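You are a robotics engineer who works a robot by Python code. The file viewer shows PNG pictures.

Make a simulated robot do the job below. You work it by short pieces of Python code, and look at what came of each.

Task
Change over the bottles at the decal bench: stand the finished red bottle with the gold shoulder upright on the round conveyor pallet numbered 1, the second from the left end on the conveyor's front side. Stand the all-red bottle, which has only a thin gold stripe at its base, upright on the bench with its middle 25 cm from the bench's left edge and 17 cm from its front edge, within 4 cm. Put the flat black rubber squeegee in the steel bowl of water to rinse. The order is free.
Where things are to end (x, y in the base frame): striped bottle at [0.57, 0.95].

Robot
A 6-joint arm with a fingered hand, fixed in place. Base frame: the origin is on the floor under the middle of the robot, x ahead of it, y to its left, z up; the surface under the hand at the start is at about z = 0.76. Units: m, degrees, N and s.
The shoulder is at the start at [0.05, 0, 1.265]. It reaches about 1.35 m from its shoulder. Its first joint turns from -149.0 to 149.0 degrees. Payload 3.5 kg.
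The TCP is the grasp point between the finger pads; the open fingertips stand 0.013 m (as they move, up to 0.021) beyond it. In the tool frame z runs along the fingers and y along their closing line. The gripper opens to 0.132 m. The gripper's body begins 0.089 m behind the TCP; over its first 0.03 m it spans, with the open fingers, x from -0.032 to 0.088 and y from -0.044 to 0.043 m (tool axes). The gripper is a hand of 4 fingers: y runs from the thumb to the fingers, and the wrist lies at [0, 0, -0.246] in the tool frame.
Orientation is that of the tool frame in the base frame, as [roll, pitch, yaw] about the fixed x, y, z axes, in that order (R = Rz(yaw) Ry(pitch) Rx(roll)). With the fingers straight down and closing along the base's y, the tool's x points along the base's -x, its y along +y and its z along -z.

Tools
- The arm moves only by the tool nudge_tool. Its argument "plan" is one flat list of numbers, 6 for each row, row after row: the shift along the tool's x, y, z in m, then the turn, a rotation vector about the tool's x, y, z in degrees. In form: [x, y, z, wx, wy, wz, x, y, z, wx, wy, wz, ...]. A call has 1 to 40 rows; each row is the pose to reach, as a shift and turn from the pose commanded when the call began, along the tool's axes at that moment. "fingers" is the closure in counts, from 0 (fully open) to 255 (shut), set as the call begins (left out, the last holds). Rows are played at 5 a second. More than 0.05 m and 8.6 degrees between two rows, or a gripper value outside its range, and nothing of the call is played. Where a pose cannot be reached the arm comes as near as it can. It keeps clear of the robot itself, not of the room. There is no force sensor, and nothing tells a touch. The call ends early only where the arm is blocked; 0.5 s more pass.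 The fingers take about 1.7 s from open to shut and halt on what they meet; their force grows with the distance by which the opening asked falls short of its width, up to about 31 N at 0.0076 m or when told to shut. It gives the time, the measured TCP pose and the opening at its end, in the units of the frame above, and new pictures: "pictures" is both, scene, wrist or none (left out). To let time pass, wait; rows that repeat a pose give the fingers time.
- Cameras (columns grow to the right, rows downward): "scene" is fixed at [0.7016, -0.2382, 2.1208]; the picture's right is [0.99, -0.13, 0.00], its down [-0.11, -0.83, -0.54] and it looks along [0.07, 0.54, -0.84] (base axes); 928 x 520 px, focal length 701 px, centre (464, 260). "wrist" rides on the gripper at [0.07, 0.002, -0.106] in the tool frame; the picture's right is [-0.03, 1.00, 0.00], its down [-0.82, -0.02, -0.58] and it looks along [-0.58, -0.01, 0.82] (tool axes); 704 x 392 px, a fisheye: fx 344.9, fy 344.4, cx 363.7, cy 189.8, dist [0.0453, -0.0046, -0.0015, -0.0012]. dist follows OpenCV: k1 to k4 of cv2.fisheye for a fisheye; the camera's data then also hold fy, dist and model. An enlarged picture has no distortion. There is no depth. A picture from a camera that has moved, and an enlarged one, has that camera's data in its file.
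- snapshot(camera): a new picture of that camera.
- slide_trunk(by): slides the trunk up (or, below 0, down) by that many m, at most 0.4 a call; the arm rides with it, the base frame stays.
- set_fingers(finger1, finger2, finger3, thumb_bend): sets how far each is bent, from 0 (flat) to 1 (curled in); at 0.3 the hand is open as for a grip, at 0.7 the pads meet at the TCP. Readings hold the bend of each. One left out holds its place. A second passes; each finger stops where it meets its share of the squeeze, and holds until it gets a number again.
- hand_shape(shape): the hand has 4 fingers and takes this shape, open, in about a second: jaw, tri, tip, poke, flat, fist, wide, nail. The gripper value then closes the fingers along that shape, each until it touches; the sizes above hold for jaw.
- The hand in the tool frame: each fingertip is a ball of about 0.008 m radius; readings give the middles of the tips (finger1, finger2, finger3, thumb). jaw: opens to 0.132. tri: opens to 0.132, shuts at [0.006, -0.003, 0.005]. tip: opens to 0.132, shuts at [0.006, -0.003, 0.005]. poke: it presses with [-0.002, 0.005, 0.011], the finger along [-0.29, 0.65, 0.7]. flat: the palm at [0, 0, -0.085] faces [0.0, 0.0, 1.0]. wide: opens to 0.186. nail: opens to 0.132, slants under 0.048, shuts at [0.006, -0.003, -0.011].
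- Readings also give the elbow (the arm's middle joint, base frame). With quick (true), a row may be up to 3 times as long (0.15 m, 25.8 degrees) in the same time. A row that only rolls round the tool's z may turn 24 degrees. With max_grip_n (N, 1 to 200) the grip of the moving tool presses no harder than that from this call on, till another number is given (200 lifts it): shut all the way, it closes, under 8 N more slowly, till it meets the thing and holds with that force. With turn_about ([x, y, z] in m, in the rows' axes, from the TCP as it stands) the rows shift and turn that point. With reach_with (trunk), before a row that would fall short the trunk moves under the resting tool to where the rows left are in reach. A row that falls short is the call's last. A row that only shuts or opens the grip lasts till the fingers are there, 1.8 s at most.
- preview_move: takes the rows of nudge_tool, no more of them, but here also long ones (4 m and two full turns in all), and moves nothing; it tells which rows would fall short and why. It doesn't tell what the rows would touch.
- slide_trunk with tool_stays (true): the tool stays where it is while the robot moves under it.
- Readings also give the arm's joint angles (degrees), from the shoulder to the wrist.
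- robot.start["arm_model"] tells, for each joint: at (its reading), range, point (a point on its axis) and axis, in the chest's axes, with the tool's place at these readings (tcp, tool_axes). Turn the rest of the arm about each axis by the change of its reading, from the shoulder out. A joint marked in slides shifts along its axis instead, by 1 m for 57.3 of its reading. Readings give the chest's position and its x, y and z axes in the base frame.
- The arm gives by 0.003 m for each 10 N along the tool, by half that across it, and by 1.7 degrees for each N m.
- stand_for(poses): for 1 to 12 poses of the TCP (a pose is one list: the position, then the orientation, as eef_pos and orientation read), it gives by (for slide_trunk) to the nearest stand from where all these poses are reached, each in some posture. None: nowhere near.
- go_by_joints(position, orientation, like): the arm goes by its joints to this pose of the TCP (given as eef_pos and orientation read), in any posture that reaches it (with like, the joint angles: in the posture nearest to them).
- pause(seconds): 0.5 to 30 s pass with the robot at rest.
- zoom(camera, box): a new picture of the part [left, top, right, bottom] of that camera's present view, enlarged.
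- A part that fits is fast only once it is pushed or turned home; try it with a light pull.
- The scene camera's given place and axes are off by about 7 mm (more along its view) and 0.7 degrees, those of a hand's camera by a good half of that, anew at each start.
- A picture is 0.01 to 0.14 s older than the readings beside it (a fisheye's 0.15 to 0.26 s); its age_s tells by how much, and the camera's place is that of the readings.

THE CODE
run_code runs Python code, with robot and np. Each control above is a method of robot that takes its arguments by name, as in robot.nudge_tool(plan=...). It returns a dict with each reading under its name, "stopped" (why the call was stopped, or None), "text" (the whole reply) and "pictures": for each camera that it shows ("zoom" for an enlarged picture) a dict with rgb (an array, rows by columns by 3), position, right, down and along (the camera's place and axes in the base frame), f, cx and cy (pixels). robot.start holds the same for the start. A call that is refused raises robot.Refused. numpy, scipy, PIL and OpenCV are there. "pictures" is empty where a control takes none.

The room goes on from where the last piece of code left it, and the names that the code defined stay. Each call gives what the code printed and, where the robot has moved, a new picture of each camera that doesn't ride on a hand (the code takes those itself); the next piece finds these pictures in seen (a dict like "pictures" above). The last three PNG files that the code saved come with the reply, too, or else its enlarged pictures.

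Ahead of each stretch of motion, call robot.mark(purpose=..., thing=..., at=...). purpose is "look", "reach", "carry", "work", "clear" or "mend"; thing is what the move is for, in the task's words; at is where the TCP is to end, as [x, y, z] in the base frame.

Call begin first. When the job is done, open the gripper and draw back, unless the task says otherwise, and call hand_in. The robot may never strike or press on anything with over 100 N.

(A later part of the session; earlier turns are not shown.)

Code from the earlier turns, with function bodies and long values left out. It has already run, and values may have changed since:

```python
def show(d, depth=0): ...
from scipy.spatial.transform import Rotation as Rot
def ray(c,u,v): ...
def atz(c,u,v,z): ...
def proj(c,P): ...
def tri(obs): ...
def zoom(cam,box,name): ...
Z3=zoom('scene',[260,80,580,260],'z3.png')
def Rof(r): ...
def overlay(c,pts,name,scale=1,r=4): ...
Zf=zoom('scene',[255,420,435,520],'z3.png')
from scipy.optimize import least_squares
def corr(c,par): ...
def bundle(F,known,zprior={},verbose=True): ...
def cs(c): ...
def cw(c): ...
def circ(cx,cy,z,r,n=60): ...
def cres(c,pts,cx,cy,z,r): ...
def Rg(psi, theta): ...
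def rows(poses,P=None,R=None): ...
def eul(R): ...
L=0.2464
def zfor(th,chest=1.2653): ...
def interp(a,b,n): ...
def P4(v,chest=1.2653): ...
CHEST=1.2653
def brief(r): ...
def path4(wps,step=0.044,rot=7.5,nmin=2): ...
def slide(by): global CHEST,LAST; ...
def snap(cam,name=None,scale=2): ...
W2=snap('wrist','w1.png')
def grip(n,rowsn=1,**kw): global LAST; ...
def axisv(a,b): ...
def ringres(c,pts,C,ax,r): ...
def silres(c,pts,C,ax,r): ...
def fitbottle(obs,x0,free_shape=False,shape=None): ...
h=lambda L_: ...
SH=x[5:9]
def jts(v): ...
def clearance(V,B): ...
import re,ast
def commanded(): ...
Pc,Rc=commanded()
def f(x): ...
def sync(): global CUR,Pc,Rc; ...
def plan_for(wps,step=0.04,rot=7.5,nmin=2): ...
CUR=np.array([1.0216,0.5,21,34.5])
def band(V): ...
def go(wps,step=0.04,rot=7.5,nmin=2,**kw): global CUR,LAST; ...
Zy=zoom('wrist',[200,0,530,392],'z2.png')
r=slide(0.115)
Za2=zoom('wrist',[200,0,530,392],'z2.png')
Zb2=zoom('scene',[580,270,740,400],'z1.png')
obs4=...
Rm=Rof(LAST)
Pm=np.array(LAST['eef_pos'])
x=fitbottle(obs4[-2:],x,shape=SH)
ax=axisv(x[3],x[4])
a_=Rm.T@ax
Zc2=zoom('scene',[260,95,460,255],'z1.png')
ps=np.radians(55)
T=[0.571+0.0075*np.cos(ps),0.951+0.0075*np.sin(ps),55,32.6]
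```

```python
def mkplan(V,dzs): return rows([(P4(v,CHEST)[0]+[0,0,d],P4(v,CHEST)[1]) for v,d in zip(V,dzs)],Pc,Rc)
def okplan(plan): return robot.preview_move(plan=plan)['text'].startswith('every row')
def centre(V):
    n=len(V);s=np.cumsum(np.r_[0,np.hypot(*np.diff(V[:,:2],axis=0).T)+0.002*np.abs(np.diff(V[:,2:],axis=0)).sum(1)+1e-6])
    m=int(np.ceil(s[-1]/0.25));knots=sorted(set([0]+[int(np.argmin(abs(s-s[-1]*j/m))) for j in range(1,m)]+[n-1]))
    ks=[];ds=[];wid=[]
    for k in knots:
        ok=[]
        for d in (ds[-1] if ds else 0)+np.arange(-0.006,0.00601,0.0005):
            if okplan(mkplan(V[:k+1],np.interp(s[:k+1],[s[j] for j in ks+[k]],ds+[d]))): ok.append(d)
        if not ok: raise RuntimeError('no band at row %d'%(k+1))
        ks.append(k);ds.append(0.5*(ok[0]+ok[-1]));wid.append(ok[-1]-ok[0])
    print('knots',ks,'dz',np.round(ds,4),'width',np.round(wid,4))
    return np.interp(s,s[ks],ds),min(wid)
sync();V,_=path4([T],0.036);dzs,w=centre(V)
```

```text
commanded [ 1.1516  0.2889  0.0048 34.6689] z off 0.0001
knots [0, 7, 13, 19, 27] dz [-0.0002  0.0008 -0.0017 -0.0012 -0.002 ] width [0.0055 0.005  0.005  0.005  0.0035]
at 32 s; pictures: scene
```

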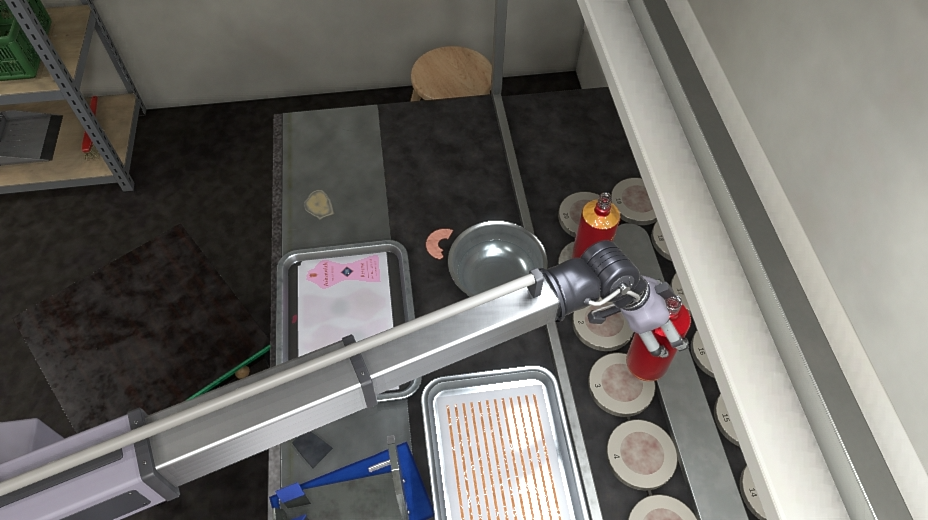

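```python
import time
t0=time.time()
grid=np.arange(-0.005,0.00401,0.0005)
for k in range(0,len(V),2):
    line=''
    for d in grid:
        dd=dzs[:k+1].copy();dd[k]=d
        line+='#' if okplan(mkplan(V[:k+1],dd)) else '.'
    print(k,line,round(dzs[k],4),V[k])
print(time.time()-t0)
```

```text
0 ....############... -0.0002 [ 1.1495  0.2913  0.199  34.6616]
2 .....#############. -0.0 [ 1.1168  0.3292  3.3199 34.5442]
4 ........########### 0.0003 [ 1.0707  0.3827  7.7195 34.3787]
6 .......############ 0.0006 [ 1.0246  0.4361 12.1191 34.2131]
8 .......############ 0.0003 [ 0.9785  0.4896 16.5187 34.0476]
10 ......############. -0.0005 [ 0.9324  0.5431 20.9184 33.8821]
12 ...############.... -0.0013 [ 0.8863  0.5965 25.318  33.7166]
14 .############...... -0.0017 [ 0.8402  0.65   29.7176 33.5511]
16 ###########........ -0.0015 [ 0.7941  0.7034 34.1172 33.3856]
18 ############....... -0.0013 [ 0.748   0.7569 38.5168 33.2201]
20 ############....... -0.0014 [ 0.7019  0.8103 42.9164 33.0546]
22 .############...... -0.0016 [ 0.6558  0.8638 47.3161 32.8891]
24 ##########......... -0.0018 [ 0.6097  0.9172 51.7157 32.7236]
26 ############....... -0.002 [ 0.5773  0.9549 54.8135 32.607 ]
89.36877226829529
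at 32 s; pictures: scene
```

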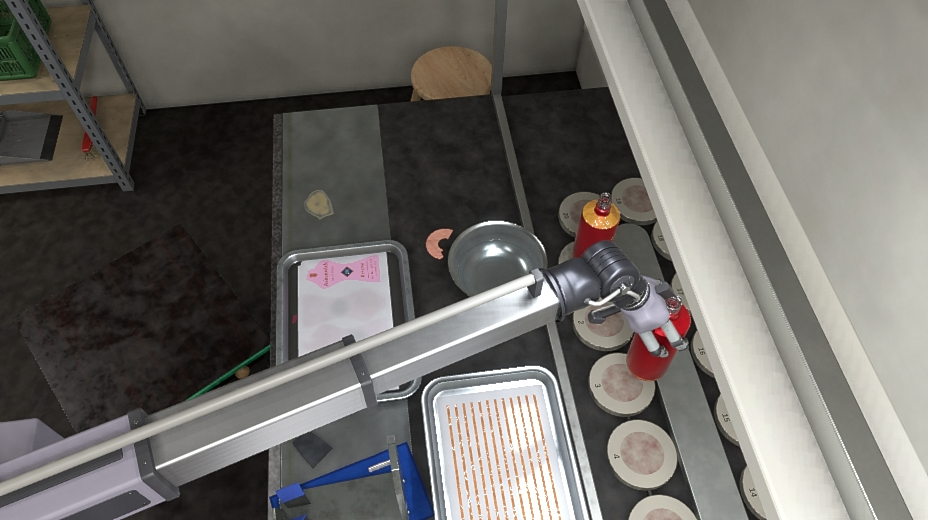

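```python
def play(V,dzs,**kw):
    global CUR,LAST
    plan=mkplan(V,dzs);assert okplan(plan)
    r=robot.nudge_tool(plan=plan,**kw);CUR=V[-1].copy();LAST=r
    print(len(V),'rows; aim',P4(CUR,CHEST)[0],np.round(eul(P4(CUR,CHEST)[1]),1));brief(r)
    for k in r:
        if 'reach' in k or 'block' in k: print(k,r[k])
    return r
def go(wps,step=0.04,rot=7.5,nmin=2,**kw):
    sync();V,_=path4(wps,step,rot,nmin);dzs,w=centre(V);return play(V,dzs,**kw)
dzs=np.interp(np.arange(len(V)),np.arange(0,28,2),[-0.0002,0.0005,0.0013,0.0013,0.0011,0.0005,-0.0008,-0.0018,-0.0024,-0.0023,-0.0022,-0.0022,-0.0026,-0.0023])
r=play(V,dzs);print(r['fingertips'])
Za3=zoom('wrist',[200,0,530,392],'z2.png')
Zb3=zoom('scene',[270,50,450,200],'z1.png')
```

```text
28 rows; aim [0.5753 0.9571 1.0361] [-180.    32.6 -125. ]
{'t': 36.6, 'eef_pos': [0.7624, 0.7383, 1.0381], 'orientation': [179.9, 33.2, -142.9], 'grip_width': 0.0665, 'bend': [0.49, 0.54, 0.52, 0.48], 'joint angles': [-47.3, 0.0, 11.5, 12.1, -6.5, -57.4, -77.9], 'chest position': [-0.0003, 0.0006, 1.2455], 'stopped': None}
out of reach, approached as far as the arm can row 19 (row 19: the arm can't take that pose from this posture; short by 0.024 m and 1.0 degrees)
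[[0.0175, 0.0421, 0.0048], [-0.0174, 0.036, 0.0049], [-0.0177, -0.038, 0.0048], [0.0195, -0.0447, 0.0049]]
at 37 s; pictures: scene, z2.png, z1.png
```

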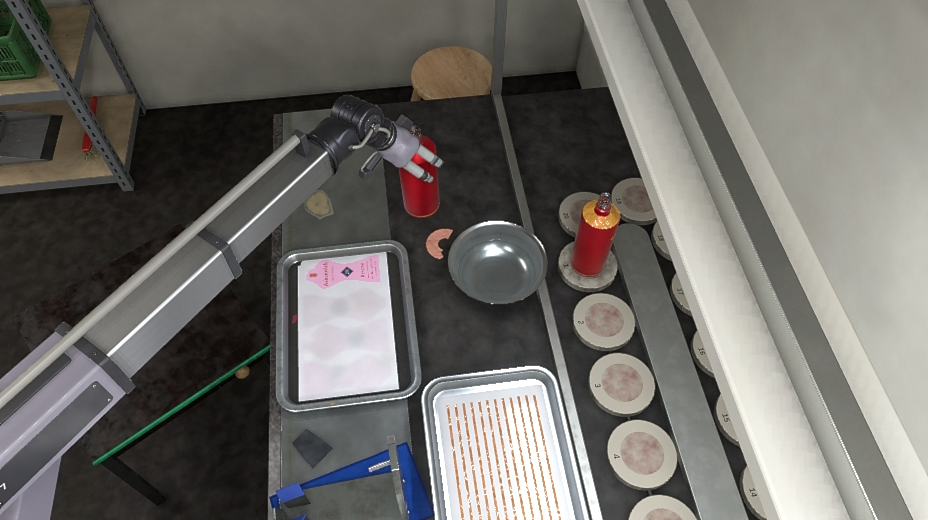

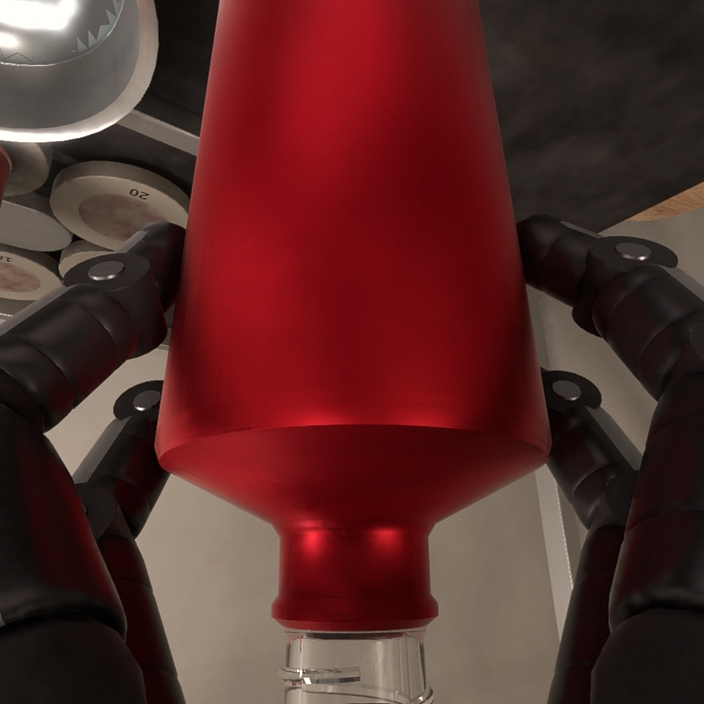

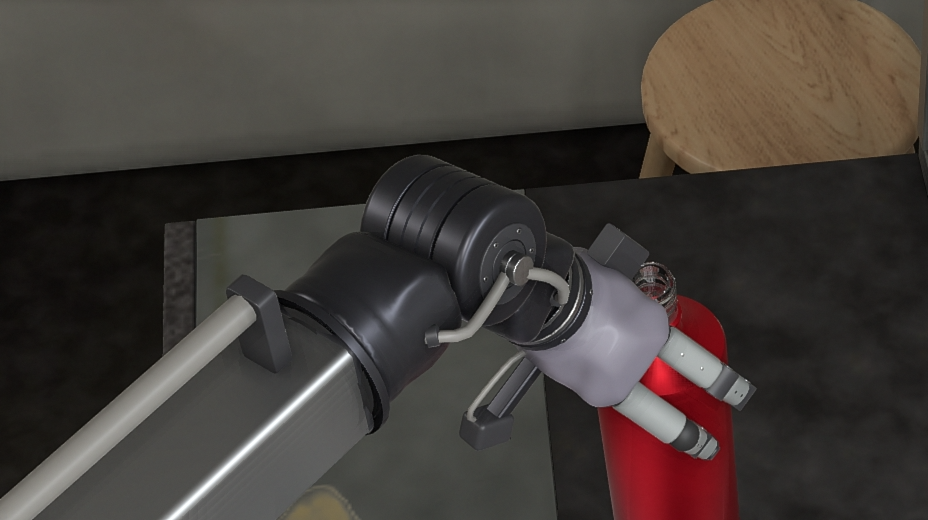

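```python
CUR=np.array([0.76,0.74,37,33.2]);sync();print(Pc,eul(Rc))
Rm=Rof(LAST);Pm=np.array(LAST['eef_pos'])
obs5=[('sil',cw(Za3),[(219,5),(190,200),(156,435),(478,5),(511,200),(551,430)]),
 ('sh',cw(Za3),[(185,443),(270,429),(360,425),(450,428),(525,440)])]
x=fitbottle(obs5,[0.76,0.73,0.89,0,0],shape=SH);ax=axisv(x[3],x[4]);a_=Rm.T@ax;print('wrist only',x,Rm.T@(x[:3]-Pm),a_,np.degrees(np.arctan2(-a_[0],-a_[2])))
line=''
for d in grid: line+='#' if okplan(mkplan([CUR],[d])) else '.'
print(grid[[0,-1]],line)
for k in (17,18): print(V[k],dzs[k])
Zd3=zoom('scene',[370,110,480,225],'z1.png')
```

```text
commanded [ 0.7635  0.7388 37.0573 33.0579] z off 0.0014
[0.7635 0.7388 1.0386] [-179.99931253493415, 33.0578535887816, -142.94231504690865]
[-0.   0.1 -0.   0.  -0.1  0.   0.   0.   0.   0.   0. ]
wrist only [ 0.759   0.7359  0.8904 -0.0288 -0.0294] [ 0.0844 -0.      0.1213] [-0.5131 -0.0046 -0.8583] 30.87087794853822
[-0.005  0.004] ........###########
[ 0.7711  0.7301 36.317  33.3028] -0.0023499999999999997
[ 0.748   0.7569 38.5168 33.2201] -0.0023
at 37 s; pictures: scene, z1.png
```

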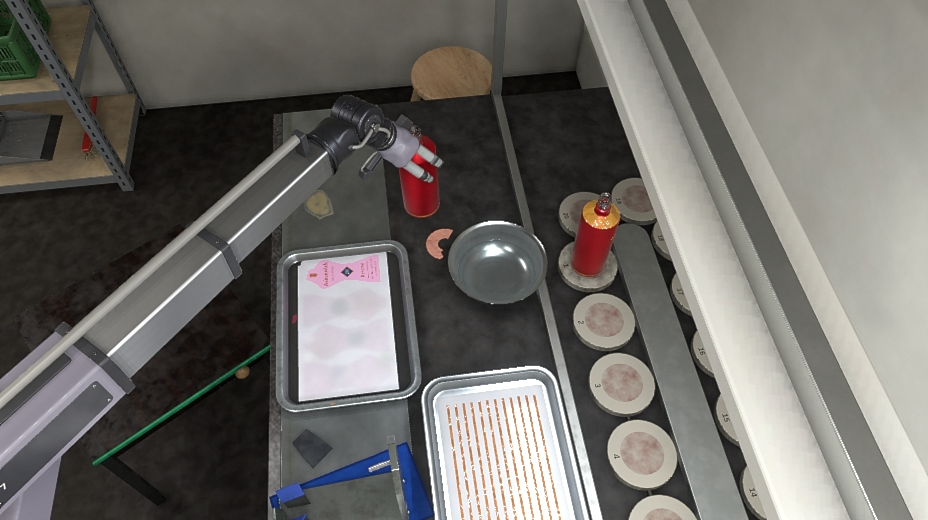

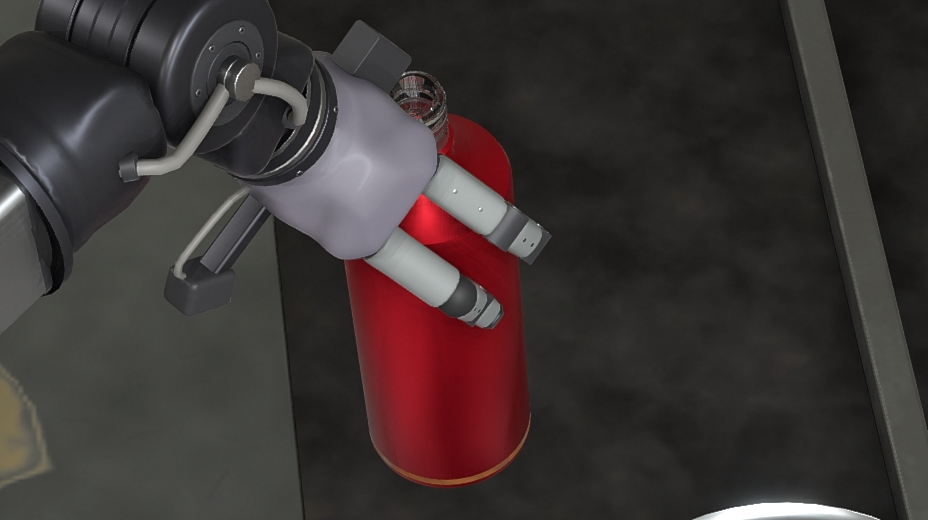

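```python
T=[0.571+0.011*np.cos(ps),0.951+0.011*np.sin(ps),55,30.6]
V,_=path4([T],0.036)
r=play(V,np.full(len(V),0.0014));print(r['fingertips'])
Za3=zoom('wrist',[200,0,530,392],'z2.png')
Zb3=zoom('scene',[270,50,450,200],'z1.png')
```

```text
12 rows; aim [0.5773 0.96   1.0316] [-180.    30.6 -125. ]
{'t': 38.5, 'eef_pos': [0.6579, 0.8664, 1.0351], 'orientation': [179.9, 31.9, -132.6], 'grip_width': 0.0665, 'bend': [0.49, 0.54, 0.52, 0.48], 'joint angles': [-56.0, 0.0, 12.6, 13.1, -5.2, -58.5, -80.0], 'chest position': [-0.0002, 0.0005, 1.2455], 'stopped': None}
out of reach, approached as far as the arm can row 7 (row 7: the arm can't take that pose from this posture; short by 0.011 m and 1.0 degrees)
[[0.0175, 0.0421, 0.0048], [-0.0174, 0.036, 0.0049], [-0.0177, -0.038, 0.0048], [0.0177, -0.0453, 0.0047]]
at 39 s; pictures: scene, z2.png, z1.png
```

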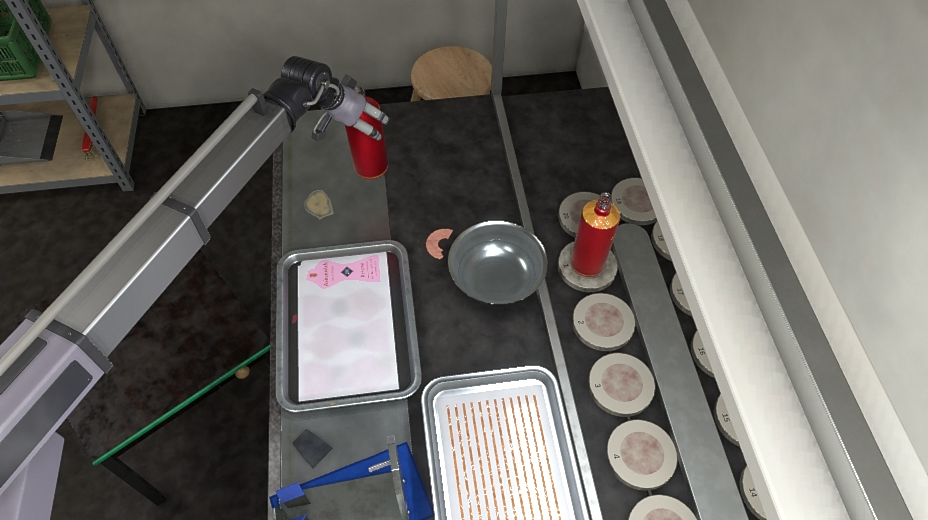

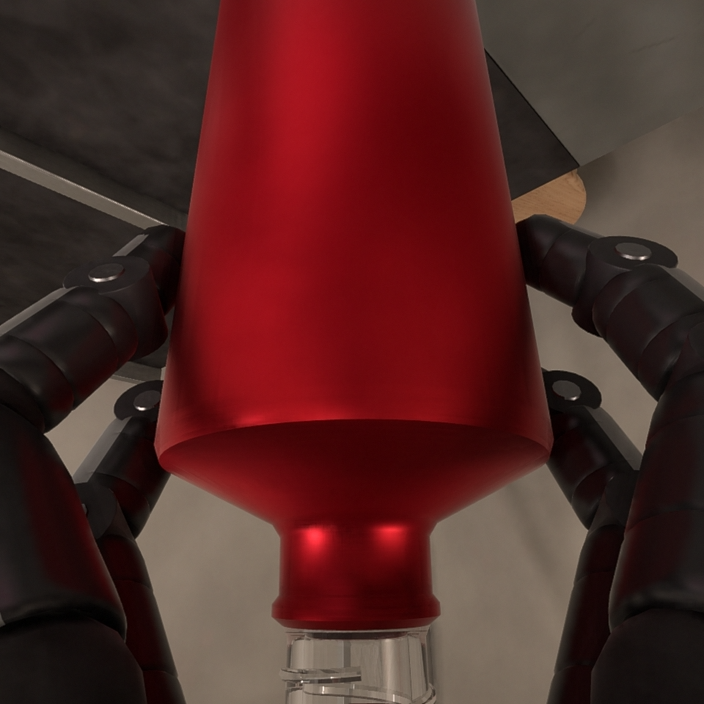

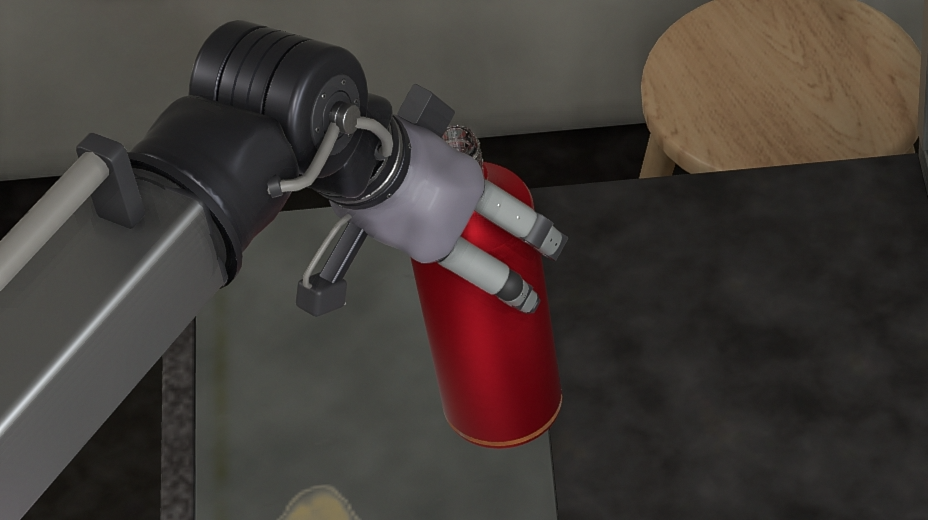

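```python
CUR=np.array([0.66,0.866,47,32]);sync();print(Pc,eul(Rc))
def frow(plan):
    t=robot.preview_move(plan=plan)['text']
    return 'ok' if t.startswith('every') else re.search(r'row [\d, ]+',t).group(0)[:14]
for d in np.arange(-0.004,0.0061,0.001):
    print(round(d,4),'still x30:',frow(mkplan([CUR]*30,[d]*30)),end=' | ')
    for n in (4,8,16,32):
        Vt=np.array(interp(CUR,CUR+[0.25,-0.25,0,0],n));print(n,frow(mkplan(Vt,[d]*n)),end=' | ')
    print()
```

```text
commanded [ 0.6563  0.8663 47.3681 31.8364] z off -0.0028
[0.6563 0.8663 1.0316] [-179.9964924755582, 31.836389613639682, -132.63005795373473]
-0.004 still x30: ok | 4 row 2, 3, 4  | 8 row 3, 4, 5, 6 | 16 row 3, 4, 5, 6 | 32 row 3, 4, 5, 6 | 
-0.003 still x30: ok | 4 row 3, 4  | 8 row 5, 6, 7, 8 | 16 row 5, 6, 7, 8 | 32 row 5, 6, 7, 8 | 
-0.002 still x30: ok | 4 row 3, 4  | 8 row 5, 6, 7  | 16 row 5, 6, 7, 9 | 32 row 9  | 
-0.001 still x30: ok | 4 ok | 8 ok | 16 ok | 32 ok | 
0.0 still x30: ok | 4 ok | 8 ok | 16 ok | 32 ok | 
0.001 still x30: ok | 4 row 1  | 8 row 1, 2  | 16 row 1  | 32 row 1  | 
0.002 still x30: row 1, 2  | 4 row 1  | 8 row 1, 2  | 16 row 1, 2, 14,  | 32 row 1, 2, 16,  | 
0.003 still x30: row 1, 2, 3  | 4 row 1, 2  | 8 row 1, 2, 3, 4 | 16 row 1, 2, 3, 1 | 32 row 1, 2, 3, 4 | 
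0.004 still x30: row 1, 2, 3, 4 | 4 row 1, 2, 4  | 8 row 1, 2, 3, 4 | 16 row 1, 2, 3, 4 | 32 row 1, 2, 3, 4 | 
0.005 still x30: row 1, 2, 3, 4 | 4 row 1, 2, 3, 4 | 8 row 1, 2, 3, 4 | 16 row 1, 2, 3, 4 | 32 row 1, 2, 3, 4 | 
0.006 still x30: row 1, 2, 3, 4 | 4 row 1, 2, 3, 4 | 8 row 1, 2, 3, 4 | 16 row 1, 2, 3, 4 | 32 row 1, 2, 3, 4 |
at 39 s; pictures: scene
```

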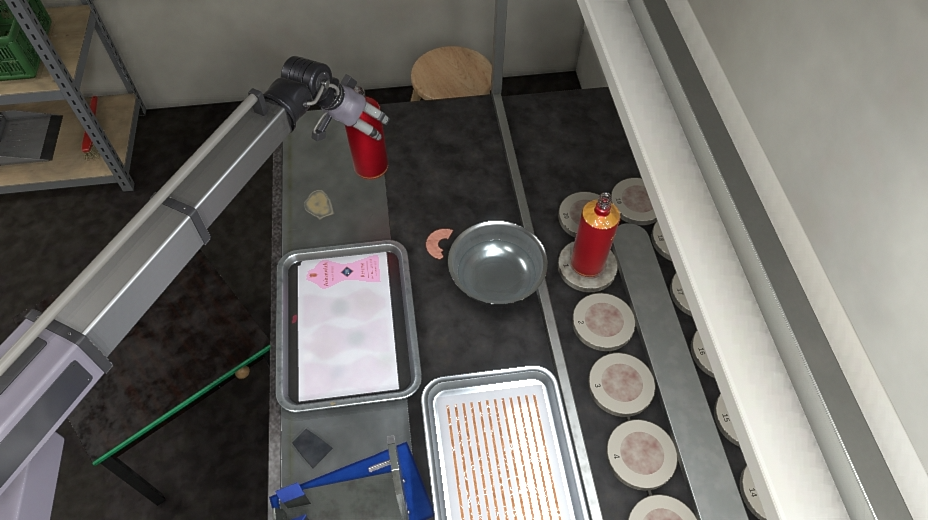

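```python
Rm=Rof(LAST);Pm=np.array(LAST['eef_pos'])
obs5=[('sil',cw(Za3),[(221,5),(190,200),(155,435),(476,5),(510,200),(552,430)]),
 ('sh',cw(Za3),[(185,439),(270,424),(360,419),(450,423),(525,436)])]
x=fitbottle(obs5,[0.65,0.86,0.89,0,0],shape=SH);ax=axisv(x[3],x[4]);a_=Rm.T@ax;b_=Rm.T@(x[:3]-Pm);th=np.degrees(np.arctan2(-a_[0],-a_[2]));print(x,b_,a_,th)
assert 27<th<33
th=th-0.2;off=Rg(55,th)@b_;print(off)
CHEST=1.2443
def gj(v,dzs=(0,0.001,-0.001,0.002,-0.002,0.003,-0.003),like=None):
    global CUR,LAST
    p,R=P4(v,CHEST)
    for d in dzs:
        try:
            r=robot.go_by_joints(position=[float(a) for a in p+[0,0,d]],orientation=eul(R),like=like or LAST['joint angles']);break
        except robot.Refused as e: print(d,e)
    else: raise RuntimeError('refused')
    CUR=np.array(v,float);LAST=r;print('aim',p,np.round(eul(R),1));print(r['text']);return r
r=gj([0.571-off[0],0.951-off[1],55,th])
Za3=zoom('wrist',[200,0,530,392],'z2.png')
Zb3=zoom('scene',[250,30,430,180],'z1.png')
```

```text
[-0.1  0.2 -0.1  0.1 -0.1  0.   0.   0.   0.   0.   0. ]
[ 0.6544  0.8646  0.8883 -0.0181 -0.03  ] [0.0807 0.0012 0.1227] [-0.499  -0.0054 -0.8666] 29.93189210595242
[-0.0063 -0.0069 -0.1466]
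aim [0.5773 0.9579 1.0303] [-180.    29.7 -125. ]
t: 39.6
eef_pos: [0.5767, 0.9582, 1.0308]
orientation: [-179.8, 29.7, -125.0]
grip_width: 0.0664
shape: jaw
bend: [0.49, 0.54, 0.52, 0.48]
fingertips: [[0.0175, 0.0421, 0.0048], [-0.0189, 0.0351, 0.0053], [-0.0177, -0.038, 0.0048], [0.0177, -0.0453, 0.0047]]
joint angles: [-62.0, 0.0, 13.9, 14.3, -4.0, -60.6, -82.0]
elbow: [0.4612, 0.7672, 1.2462]
trunk travel left (down, up): [-0.909, 0.061]
chest position: [-0.0003, 0.0007, 1.2455]
chest axes: [[1.0, 0.0001, -0.0004], [-0.0001, 1.0, -0.0004], [0.0004, 0.0004, 1.0]]
at 40 s; pictures: scene, z2.png, z1.png
```

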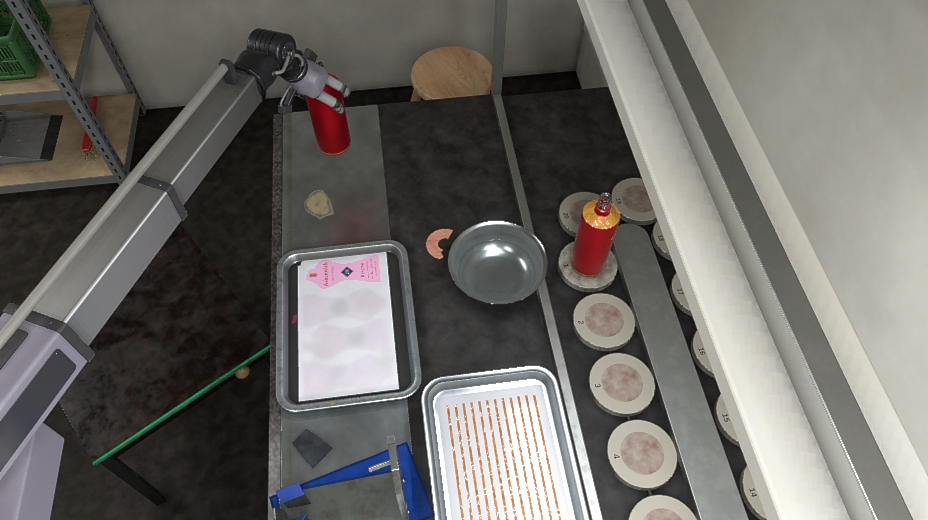

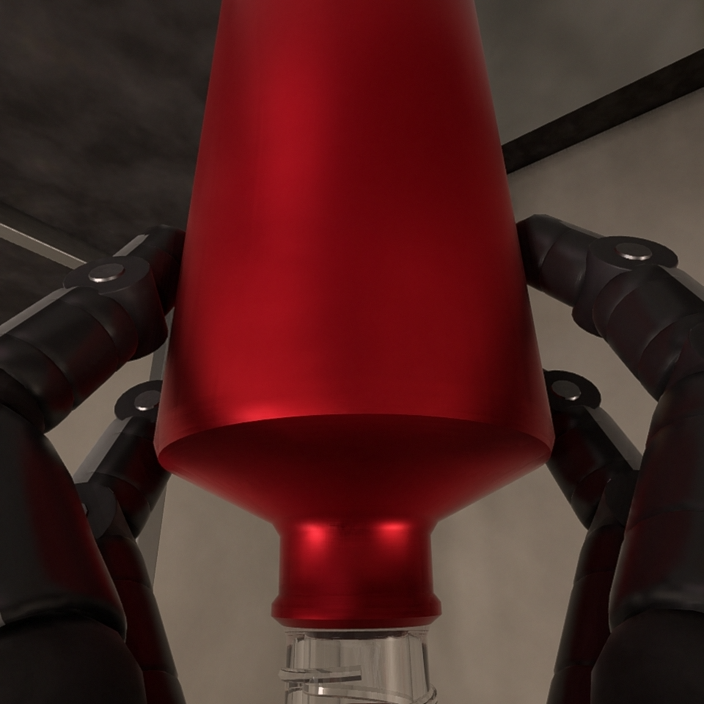

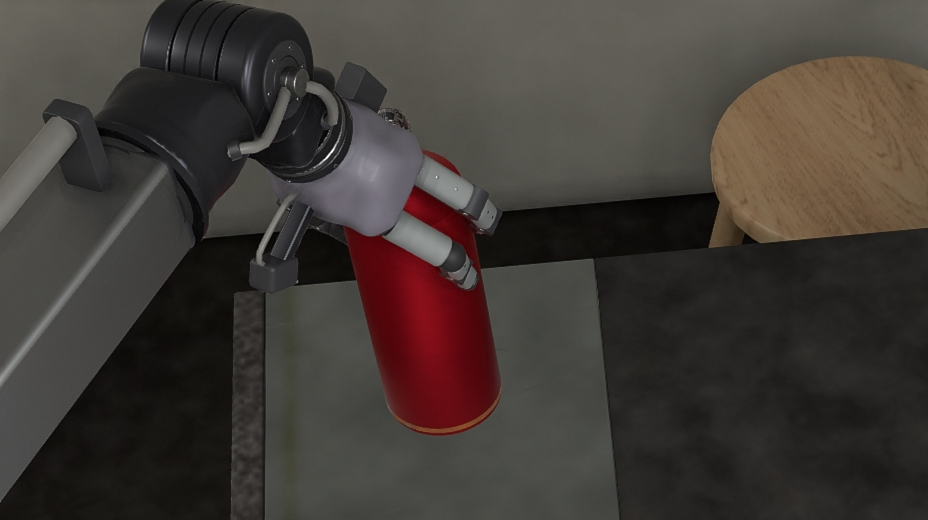

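```python
obs6=[('sil',cw(Zy),[(211,5),(187,200),(161,440),(484,5),(509,200),(541,440)]),('sh',cw(Zy),[(185,458),(270,452),(360,450),(450,451),(525,457)])]
xg=fitbottle(obs6,[1.147,0.289,0.778,0,0],shape=SH);print('at grasp on pallet',xg)
obs7=[('sil',cw(Za3),[(222,5),(190,200),(154,435),(475,5),(510,200),(553,430)]),('sh',cw(Za3),[(185,437),(270,420),(360,414),(450,418),(525,433)])]
x=fitbottle(obs7,[0.57,0.95,0.88,0,0],shape=SH);print('now',x,'tilt',np.degrees(np.hypot(x[3],x[4])))
dz=(xg[2]-0.0145)-x[2]-0.001;print('dz',dz)
assert -0.128<dz<-0.115
r=slide(dz);print(r['fingertips'])
Za4=zoom('wrist',[200,0,530,392],'z2.png')
Zb4=zoom('scene',[280,80,420,200],'z1.png')
```

```text
[-0.1  0.2 -0.1  0.  -0.1  0.1  0.2  0.1  0.2  0.   0.2]
at grasp on pallet [ 1.1418  0.2902  0.7764  0.0143 -0.0059]
[-0.1  0.2 -0.   0.1 -0.1  0.   0.2  0.   0.1  0.1  0. ]
now [ 0.572   0.9499  0.883   0.0012 -0.0033] tilt 0.20077732707329243
dz -0.12209920591701062
aim z 0.9082379750885874
{'t': 41.6, 'eef_pos': [0.5767, 0.9567, 0.9096], 'orientation': [-180.0, 29.5, -125.1], 'grip_width': 0.0666, 'bend': [0.49, 0.54, 0.52, 0.48], 'joint angles': [-61.9, 0.0, 13.9, 14.3, -4.0, -60.8, -82.0], 'chest position': [-0.0008, 0.0003, 1.1241], 'stopped': None}
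[[0.0175, 0.0421, 0.0048], [-0.0189, 0.0351, 0.0053], [-0.0177, -0.038, 0.0048], [0.0177, -0.0453, 0.0047]]
at 42 s; pictures: scene, z2.png, z1.png
```

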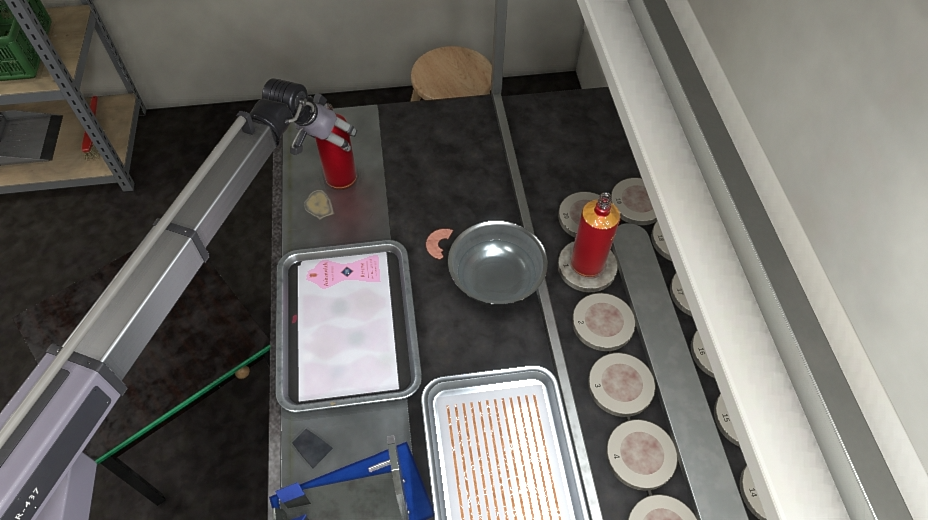

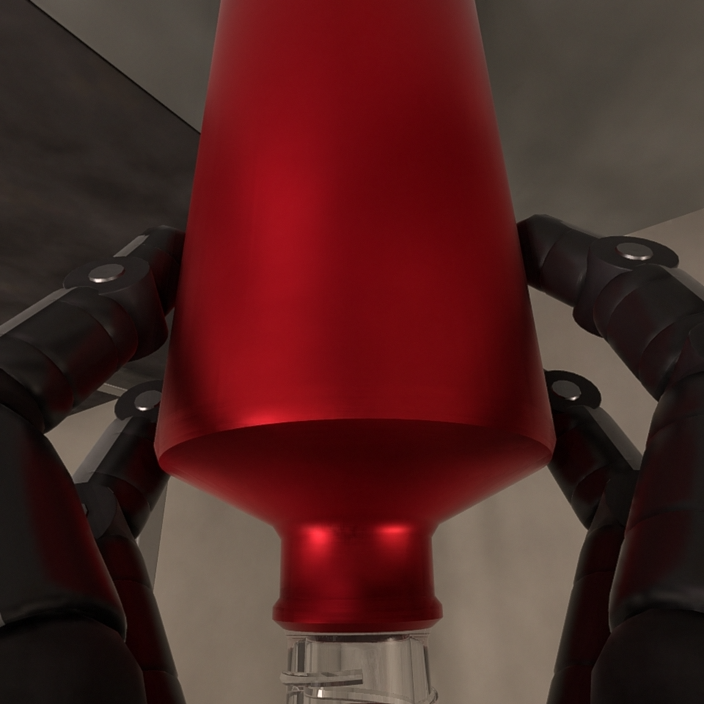

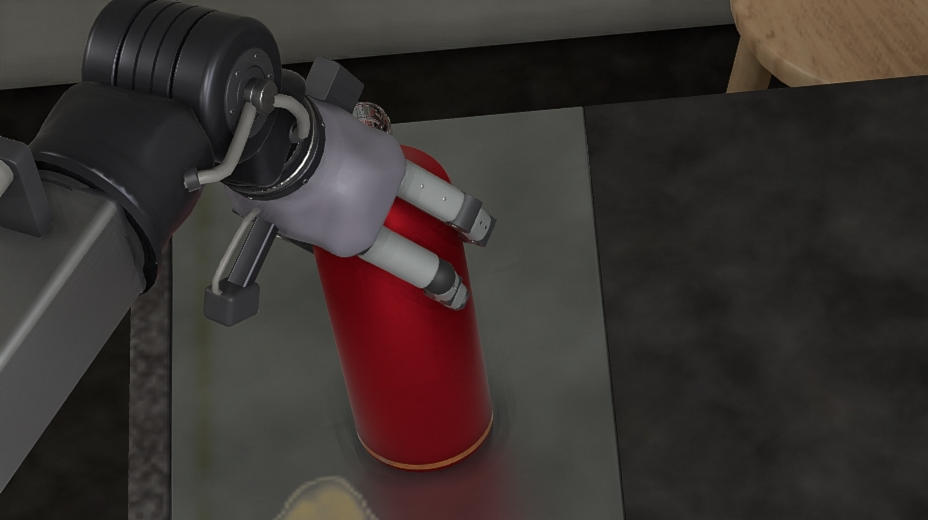

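```python
robot.mark(purpose='clear',thing='all-red bottle',at=[0.528,0.887,0.909])
r=grip(0)
Za4=zoom('wrist',[200,0,530,392],'z2.png')
Zb4=zoom('scene',[280,80,420,200],'z1.png')
for n,o in dict(vb1=[(cs(Zf),218,327),(cw(W2),145/2,165/2)],vb2=[(cs(Zf),106,375),(cw(W2),35/2,80/2)],vb3=[(cs(Zf),257,387),(cw(W2),197/2,148/2)],vb4=[(cs(Zf),262,492),(cw(W2),193/2,250/2)]).items(): print(n,tri(o))
Zsq=zoom('scene',[280,420,345,475],'z3.png')
```

```text
{'t': 43.3, 'eef_pos': [0.5774, 0.9563, 0.9072], 'orientation': [-179.8, 29.7, -125.0], 'grip_width': 0.1321, 'bend': [0.3, 0.3, 0.3, 0.3], 'joint angles': [-61.9, 0.0, 13.9, 14.3, -3.9, -60.7, -82.1], 'chest position': [0.0001, 0.0, 1.1217], 'stopped': None}
[[0.0182, 0.0736, 0.0049], [-0.0174, 0.074, 0.0063], [-0.0179, -0.0745, 0.005], [0.0178, -0.0745, 0.0056]]
vb1 (array([0.4758, 0.1617, 0.8574]), [0.0012189289314939982, 0.0012189289314941702])
vb2 (array([0.4318, 0.1579, 0.833 ]), [0.0010084844214896696, 0.0010084844214897427])
vb3 (array([0.4858, 0.1438, 0.8421]), [0.0008350629256985246, 0.0008350629256985412])
vb4 (array([0.4868, 0.1035, 0.8602]), [0.0025277863847744135, 0.002527786384774352])
at 43 s; pictures: scene, z2.png, z1.png, z3.png
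```

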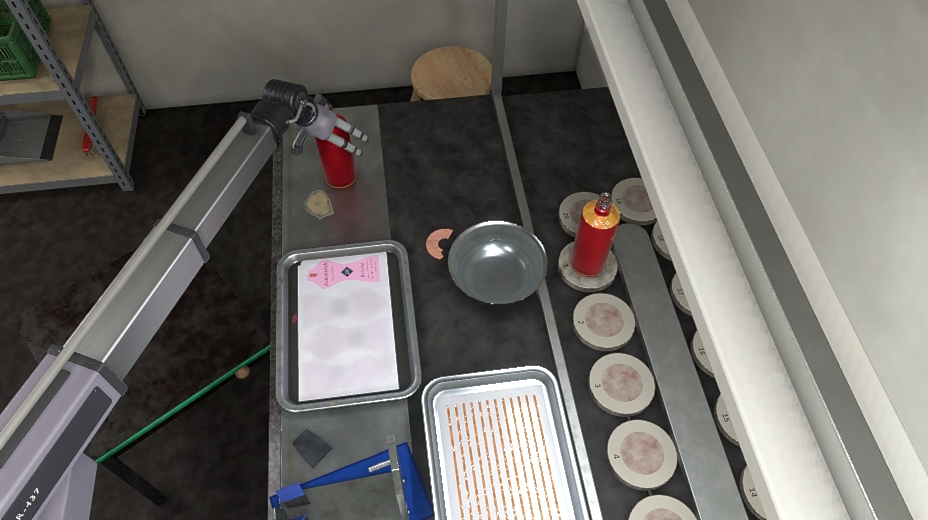

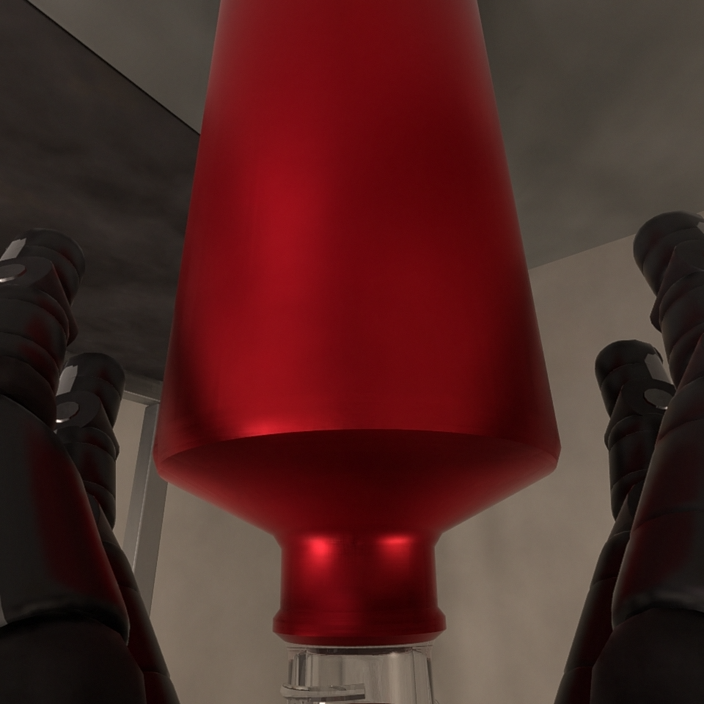

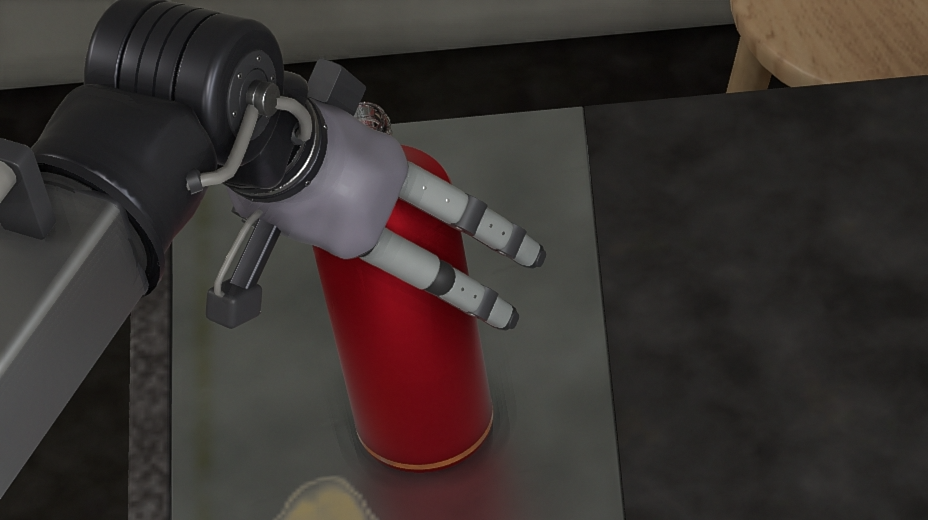

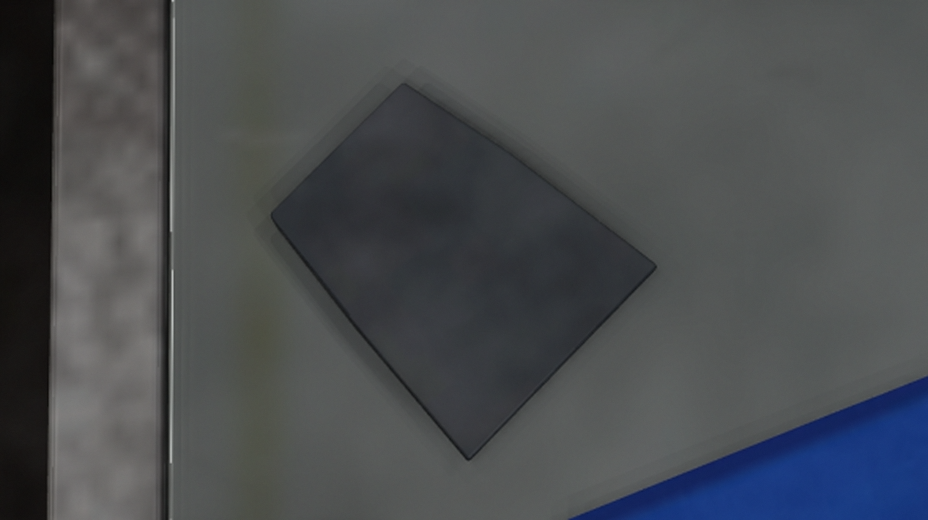

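```python
CHEST=1.1220
def ik(v):
    p,R=P4(v,CHEST);w=p-R[:,2]*L;rad=np.hypot(w[0]-0.05,w[1]);hd=np.arctan2(w[1],w[0]-0.05)
    s=least_squares(lambda q:Rot.from_matrix(fk([hd,rad,*q])[1].T@R).as_rotvec(),np.radians([0,-70,-50]));return np.r_[hd,rad,s.x]
def fk(q):
    hd,rad,a,b,c=q
    Rz=Rot.from_euler('z',hd).as_matrix()
    R=Rz@Rot.from_euler('x',a).as_matrix()@Rot.from_rotvec(np.array([0,-1,0])*(b+np.pi/2)).as_matrix()@Rot.from_rotvec(np.array([0,0,-1])*(c+np.pi/2)).as_matrix()@np.diag([-1.,1,-1])
    w=np.array([0.05,0,CHEST])+Rz@[rad,0,0];return w+R[:,2]*L,R
print(np.degrees(ik(CUR))[[0,2,3,4]],ik(CUR)[1])
sqc={n:atz(cs(Zsq),u,v,z) for n,(u,v,z) in dict(A=(657,267,0.764),B=(469,460,0.764),C=(404,83,0.769),D=(271,215,0.769)).items()};print(sqc)
mCD=(sqc['C']+sqc['D'])/2;mAB=(sqc['A']+sqc['B'])/2;d=mAB-mCD;psq=np.degrees(np.arctan2(d[1],d[0]));gp=mCD+0.4*d;print(psq,gp,np.linalg.norm(sqc['C']-sqc['D']),np.linalg.norm(sqc['A']-sqc['B']),np.linalg.norm(d))
tp=gp-Rg(psq,0)@[0.006,-0.003,0];HOV=[tp[0],tp[1],psq,0];print(HOV)
RET=[CUR[0]-0.075*np.cos(ps),CUR[1]-0.075*np.sin(ps),55,CUR[3]]
pts=np.array([[sx*0.018,sy*y,z] for sx in(-1,1) for sy in(-1,1) for y,z in((0.074,0.005),(0.07,-0.015),(0.06,-0.04))])
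for a,b,n in((CUR,RET,4),(RET,HOV,25)):
    for q in interp(ik(a),ik(b),n):
        p,R=fk(q);Q=p+pts@R.T;print(p,'bottle clearance',round(np.min(np.hypot(Q[:,0]-0.571,Q[:,1]-0.95))-0.049,3),'lowest',round(Q[:,2].min()-0.008,3))
print(np.degrees(ik(HOV)),ik(HOV)[1])
```

```text
[ 61.9444  -3.9502 -60.5079 -82.0155] 0.9720159247639155
{'A': array([0.5275, 0.25  , 0.764 ]), 'B': array([0.4876, 0.2146, 0.764 ]), 'C': array([0.4765, 0.2956, 0.769 ]), 'D': array([0.4484, 0.2706, 0.769 ])}
-48.419894326754665 [0.4805 0.2628 0.767 ] 0.03761633258582454 0.05332679897884091 0.06807591085049075
[np.float64(0.4867154820288303), np.float64(0.26028155686996), np.float64(-48.419894326754665), 0]
[0.5664 0.9426 0.908 ] bottle clearance 0.012 lowest 0.887
[0.5556 0.9273 0.908 ] bottle clearance 0.018 lowest 0.887
[0.5449 0.9119 0.908 ] bottle clearance 0.029 lowest 0.887
[0.5342 0.8965 0.908 ] bottle clearance 0.038 lowest 0.887
[0.5439 0.8682 0.9056] bottle clearance 0.027 lowest 0.883
[0.5526 0.8399 0.9032] bottle clearance 0.027 lowest 0.879
[0.5602 0.8117 0.9009] bottle clearance 0.038 lowest 0.876
[0.5668 0.7835 0.8987] bottle clearance 0.056 lowest 0.872
[0.5723 0.7554 0.8965] bottle clearance 0.078 lowest 0.87
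[0.5768 0.7274 0.8945] bottle clearance 0.102 lowest 0.867
[0.5803 0.6995 0.8926] bottle clearance 0.128 lowest 0.865
[0.5828 0.6719 0.8908] bottle clearance 0.154 lowest 0.862
[0.5843 0.6445 0.8891] bottle clearance 0.181 lowest 0.861
[0.5848 0.6173 0.8875] bottle clearance 0.209 lowest 0.859
[0.5844 0.5904 0.8859] bottle clearance 0.236 lowest 0.858
[0.583  0.5639 0.8845] bottle clearance 0.263 lowest 0.857
[0.5807 0.5377 0.8832] bottle clearance 0.29 lowest 0.856
[0.5774 0.5118 0.882 ] bottle clearance 0.314 lowest 0.855
[0.5733 0.4864 0.8809] bottle clearance 0.339 lowest 0.855
[0.5682 0.4614 0.8799] bottle clearance 0.363 lowest 0.855
[0.5623 0.4369 0.879 ] bottle clearance 0.388 lowest 0.855
[0.5556 0.4128 0.8782] bottle clearance 0.412 lowest 0.855
[0.548  0.3893 0.8775] bottle clearance 0.437 lowest 0.856
[0.5397 0.3663 0.8769] bottle clearance 0.461 lowest 0.857
[0.5306 0.3439 0.8765] bottle clearance 0.485 lowest 0.857
[0.5207 0.322  0.8761] bottle clearance 0.509 lowest 0.858
[0.51   0.3008 0.8758] bottle clearance 0.533 lowest 0.86
[0.4987 0.2802 0.8757] bottle clearance 0.556 lowest 0.861
[0.4867 0.2603 0.8756] bottle clearance 0.579 lowest 0.863
[ 30.7949  29.129    0.     -90.     -10.7852] 0.5083964015316432
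at 43 s; pictures: none, as the robot has not moved
```

```python
RET=[CUR[0]-0.085*np.cos(ps),CUR[1]-0.085*np.sin(ps),55,CUR[3]]
r=gj(RET)
robot.mark(purpose='reach',thing='flat black rubber squeegee',at=[0.487,0.26,0.777])
r=gj(HOV,like=[-30.8,0.0,0.8,0.8,0.0,-90.0,-10.8])
r=robot.hand_shape(shape='nail');LAST=r;print(r['text'])
Wq=snap('wrist','w1.png')
Zq1=zoom('scene',[240,330,420,500],'z1.png')
```

```text
aim [0.5285 0.8883 0.908 ] [-180.    29.7 -125. ]
t: 45.1
eef_pos: [0.5289, 0.888, 0.9065]
orientation: [-179.8, 29.8, -125.0]
grip_width: 0.1321
shape: jaw
bend: [0.3, 0.29, 0.3, 0.3]
fingertips: [[0.0182, 0.0736, 0.0049], [-0.0176, 0.074, 0.0052], [-0.0179, -0.0745, 0.005], [0.0178, -0.0745, 0.0056]]
joint angles: [-62.6, 0.0, 11.5, 11.9, -4.4, -60.6, -81.3]
elbow: [0.413, 0.6977, 1.1203]
trunk travel left (down, up): [-0.787, 0.183]
chest position: [0.0006, 0.0007, 1.122]
chest axes: [[1.0, 0.0, 0.0], [0.0, 1.0, -0.0001], [0.0, 0.0001, 1.0]]
aim [0.4867 0.2603 0.8756] [180.    0.  131.6]
t: 47.8
eef_pos: [0.4868, 0.2586, 0.8747]
orientation: [179.9, 0.0, 131.7]
grip_width: 0.1321
shape: jaw
bend: [0.3, 0.29, 0.3, 0.3]
fingertips: [[0.0182, 0.0736, 0.0049], [-0.0184, 0.0737, 0.0062], [-0.0179, -0.0745, 0.005], [0.0178, -0.0745, 0.0056]]
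joint angles: [-30.8, 0.0, 0.6, 1.0, 0.0, -89.9, -10.9]
elbow: [0.4018, 0.2099, 1.1206]
trunk travel left (down, up): [-0.787, 0.183]
chest position: [0.0002, -0.0003, 1.1227]
chest axes: [[1.0, 0.0, -0.0001], [0.0, 1.0, -0.0001], [0.0001, 0.0001, 1.0]]
t: 48.7
eef_pos: [0.4866, 0.2588, 0.8747]
orientation: [179.9, 0.1, 131.8]
grip_width: 0.1321
shape: nail
bend: [0.3, 0.29, 0.3, 0.3]
fingertips: [[0.0182, 0.0736, 0.0049], [-0.0184, 0.0737, 0.0062], [-0.0179, -0.0745, 0.005], [0.0178, -0.0745, 0.0056]]
joint angles: [-30.8, 0.0, 0.6, 1.0, -0.1, -89.9, -11.0]
elbow: [0.3989, 0.2095, 1.1207]
trunk travel left (down, up): [-0.787, 0.183]
chest position: [0.0001, -0.0004, 1.1227]
chest axes: [[1.0, 0.0, 0.0], [0.0, 1.0, 0.0], [0.0, 0.0, 1.0]]
at 49 s; pictures: scene, w1.png, z1.png
```

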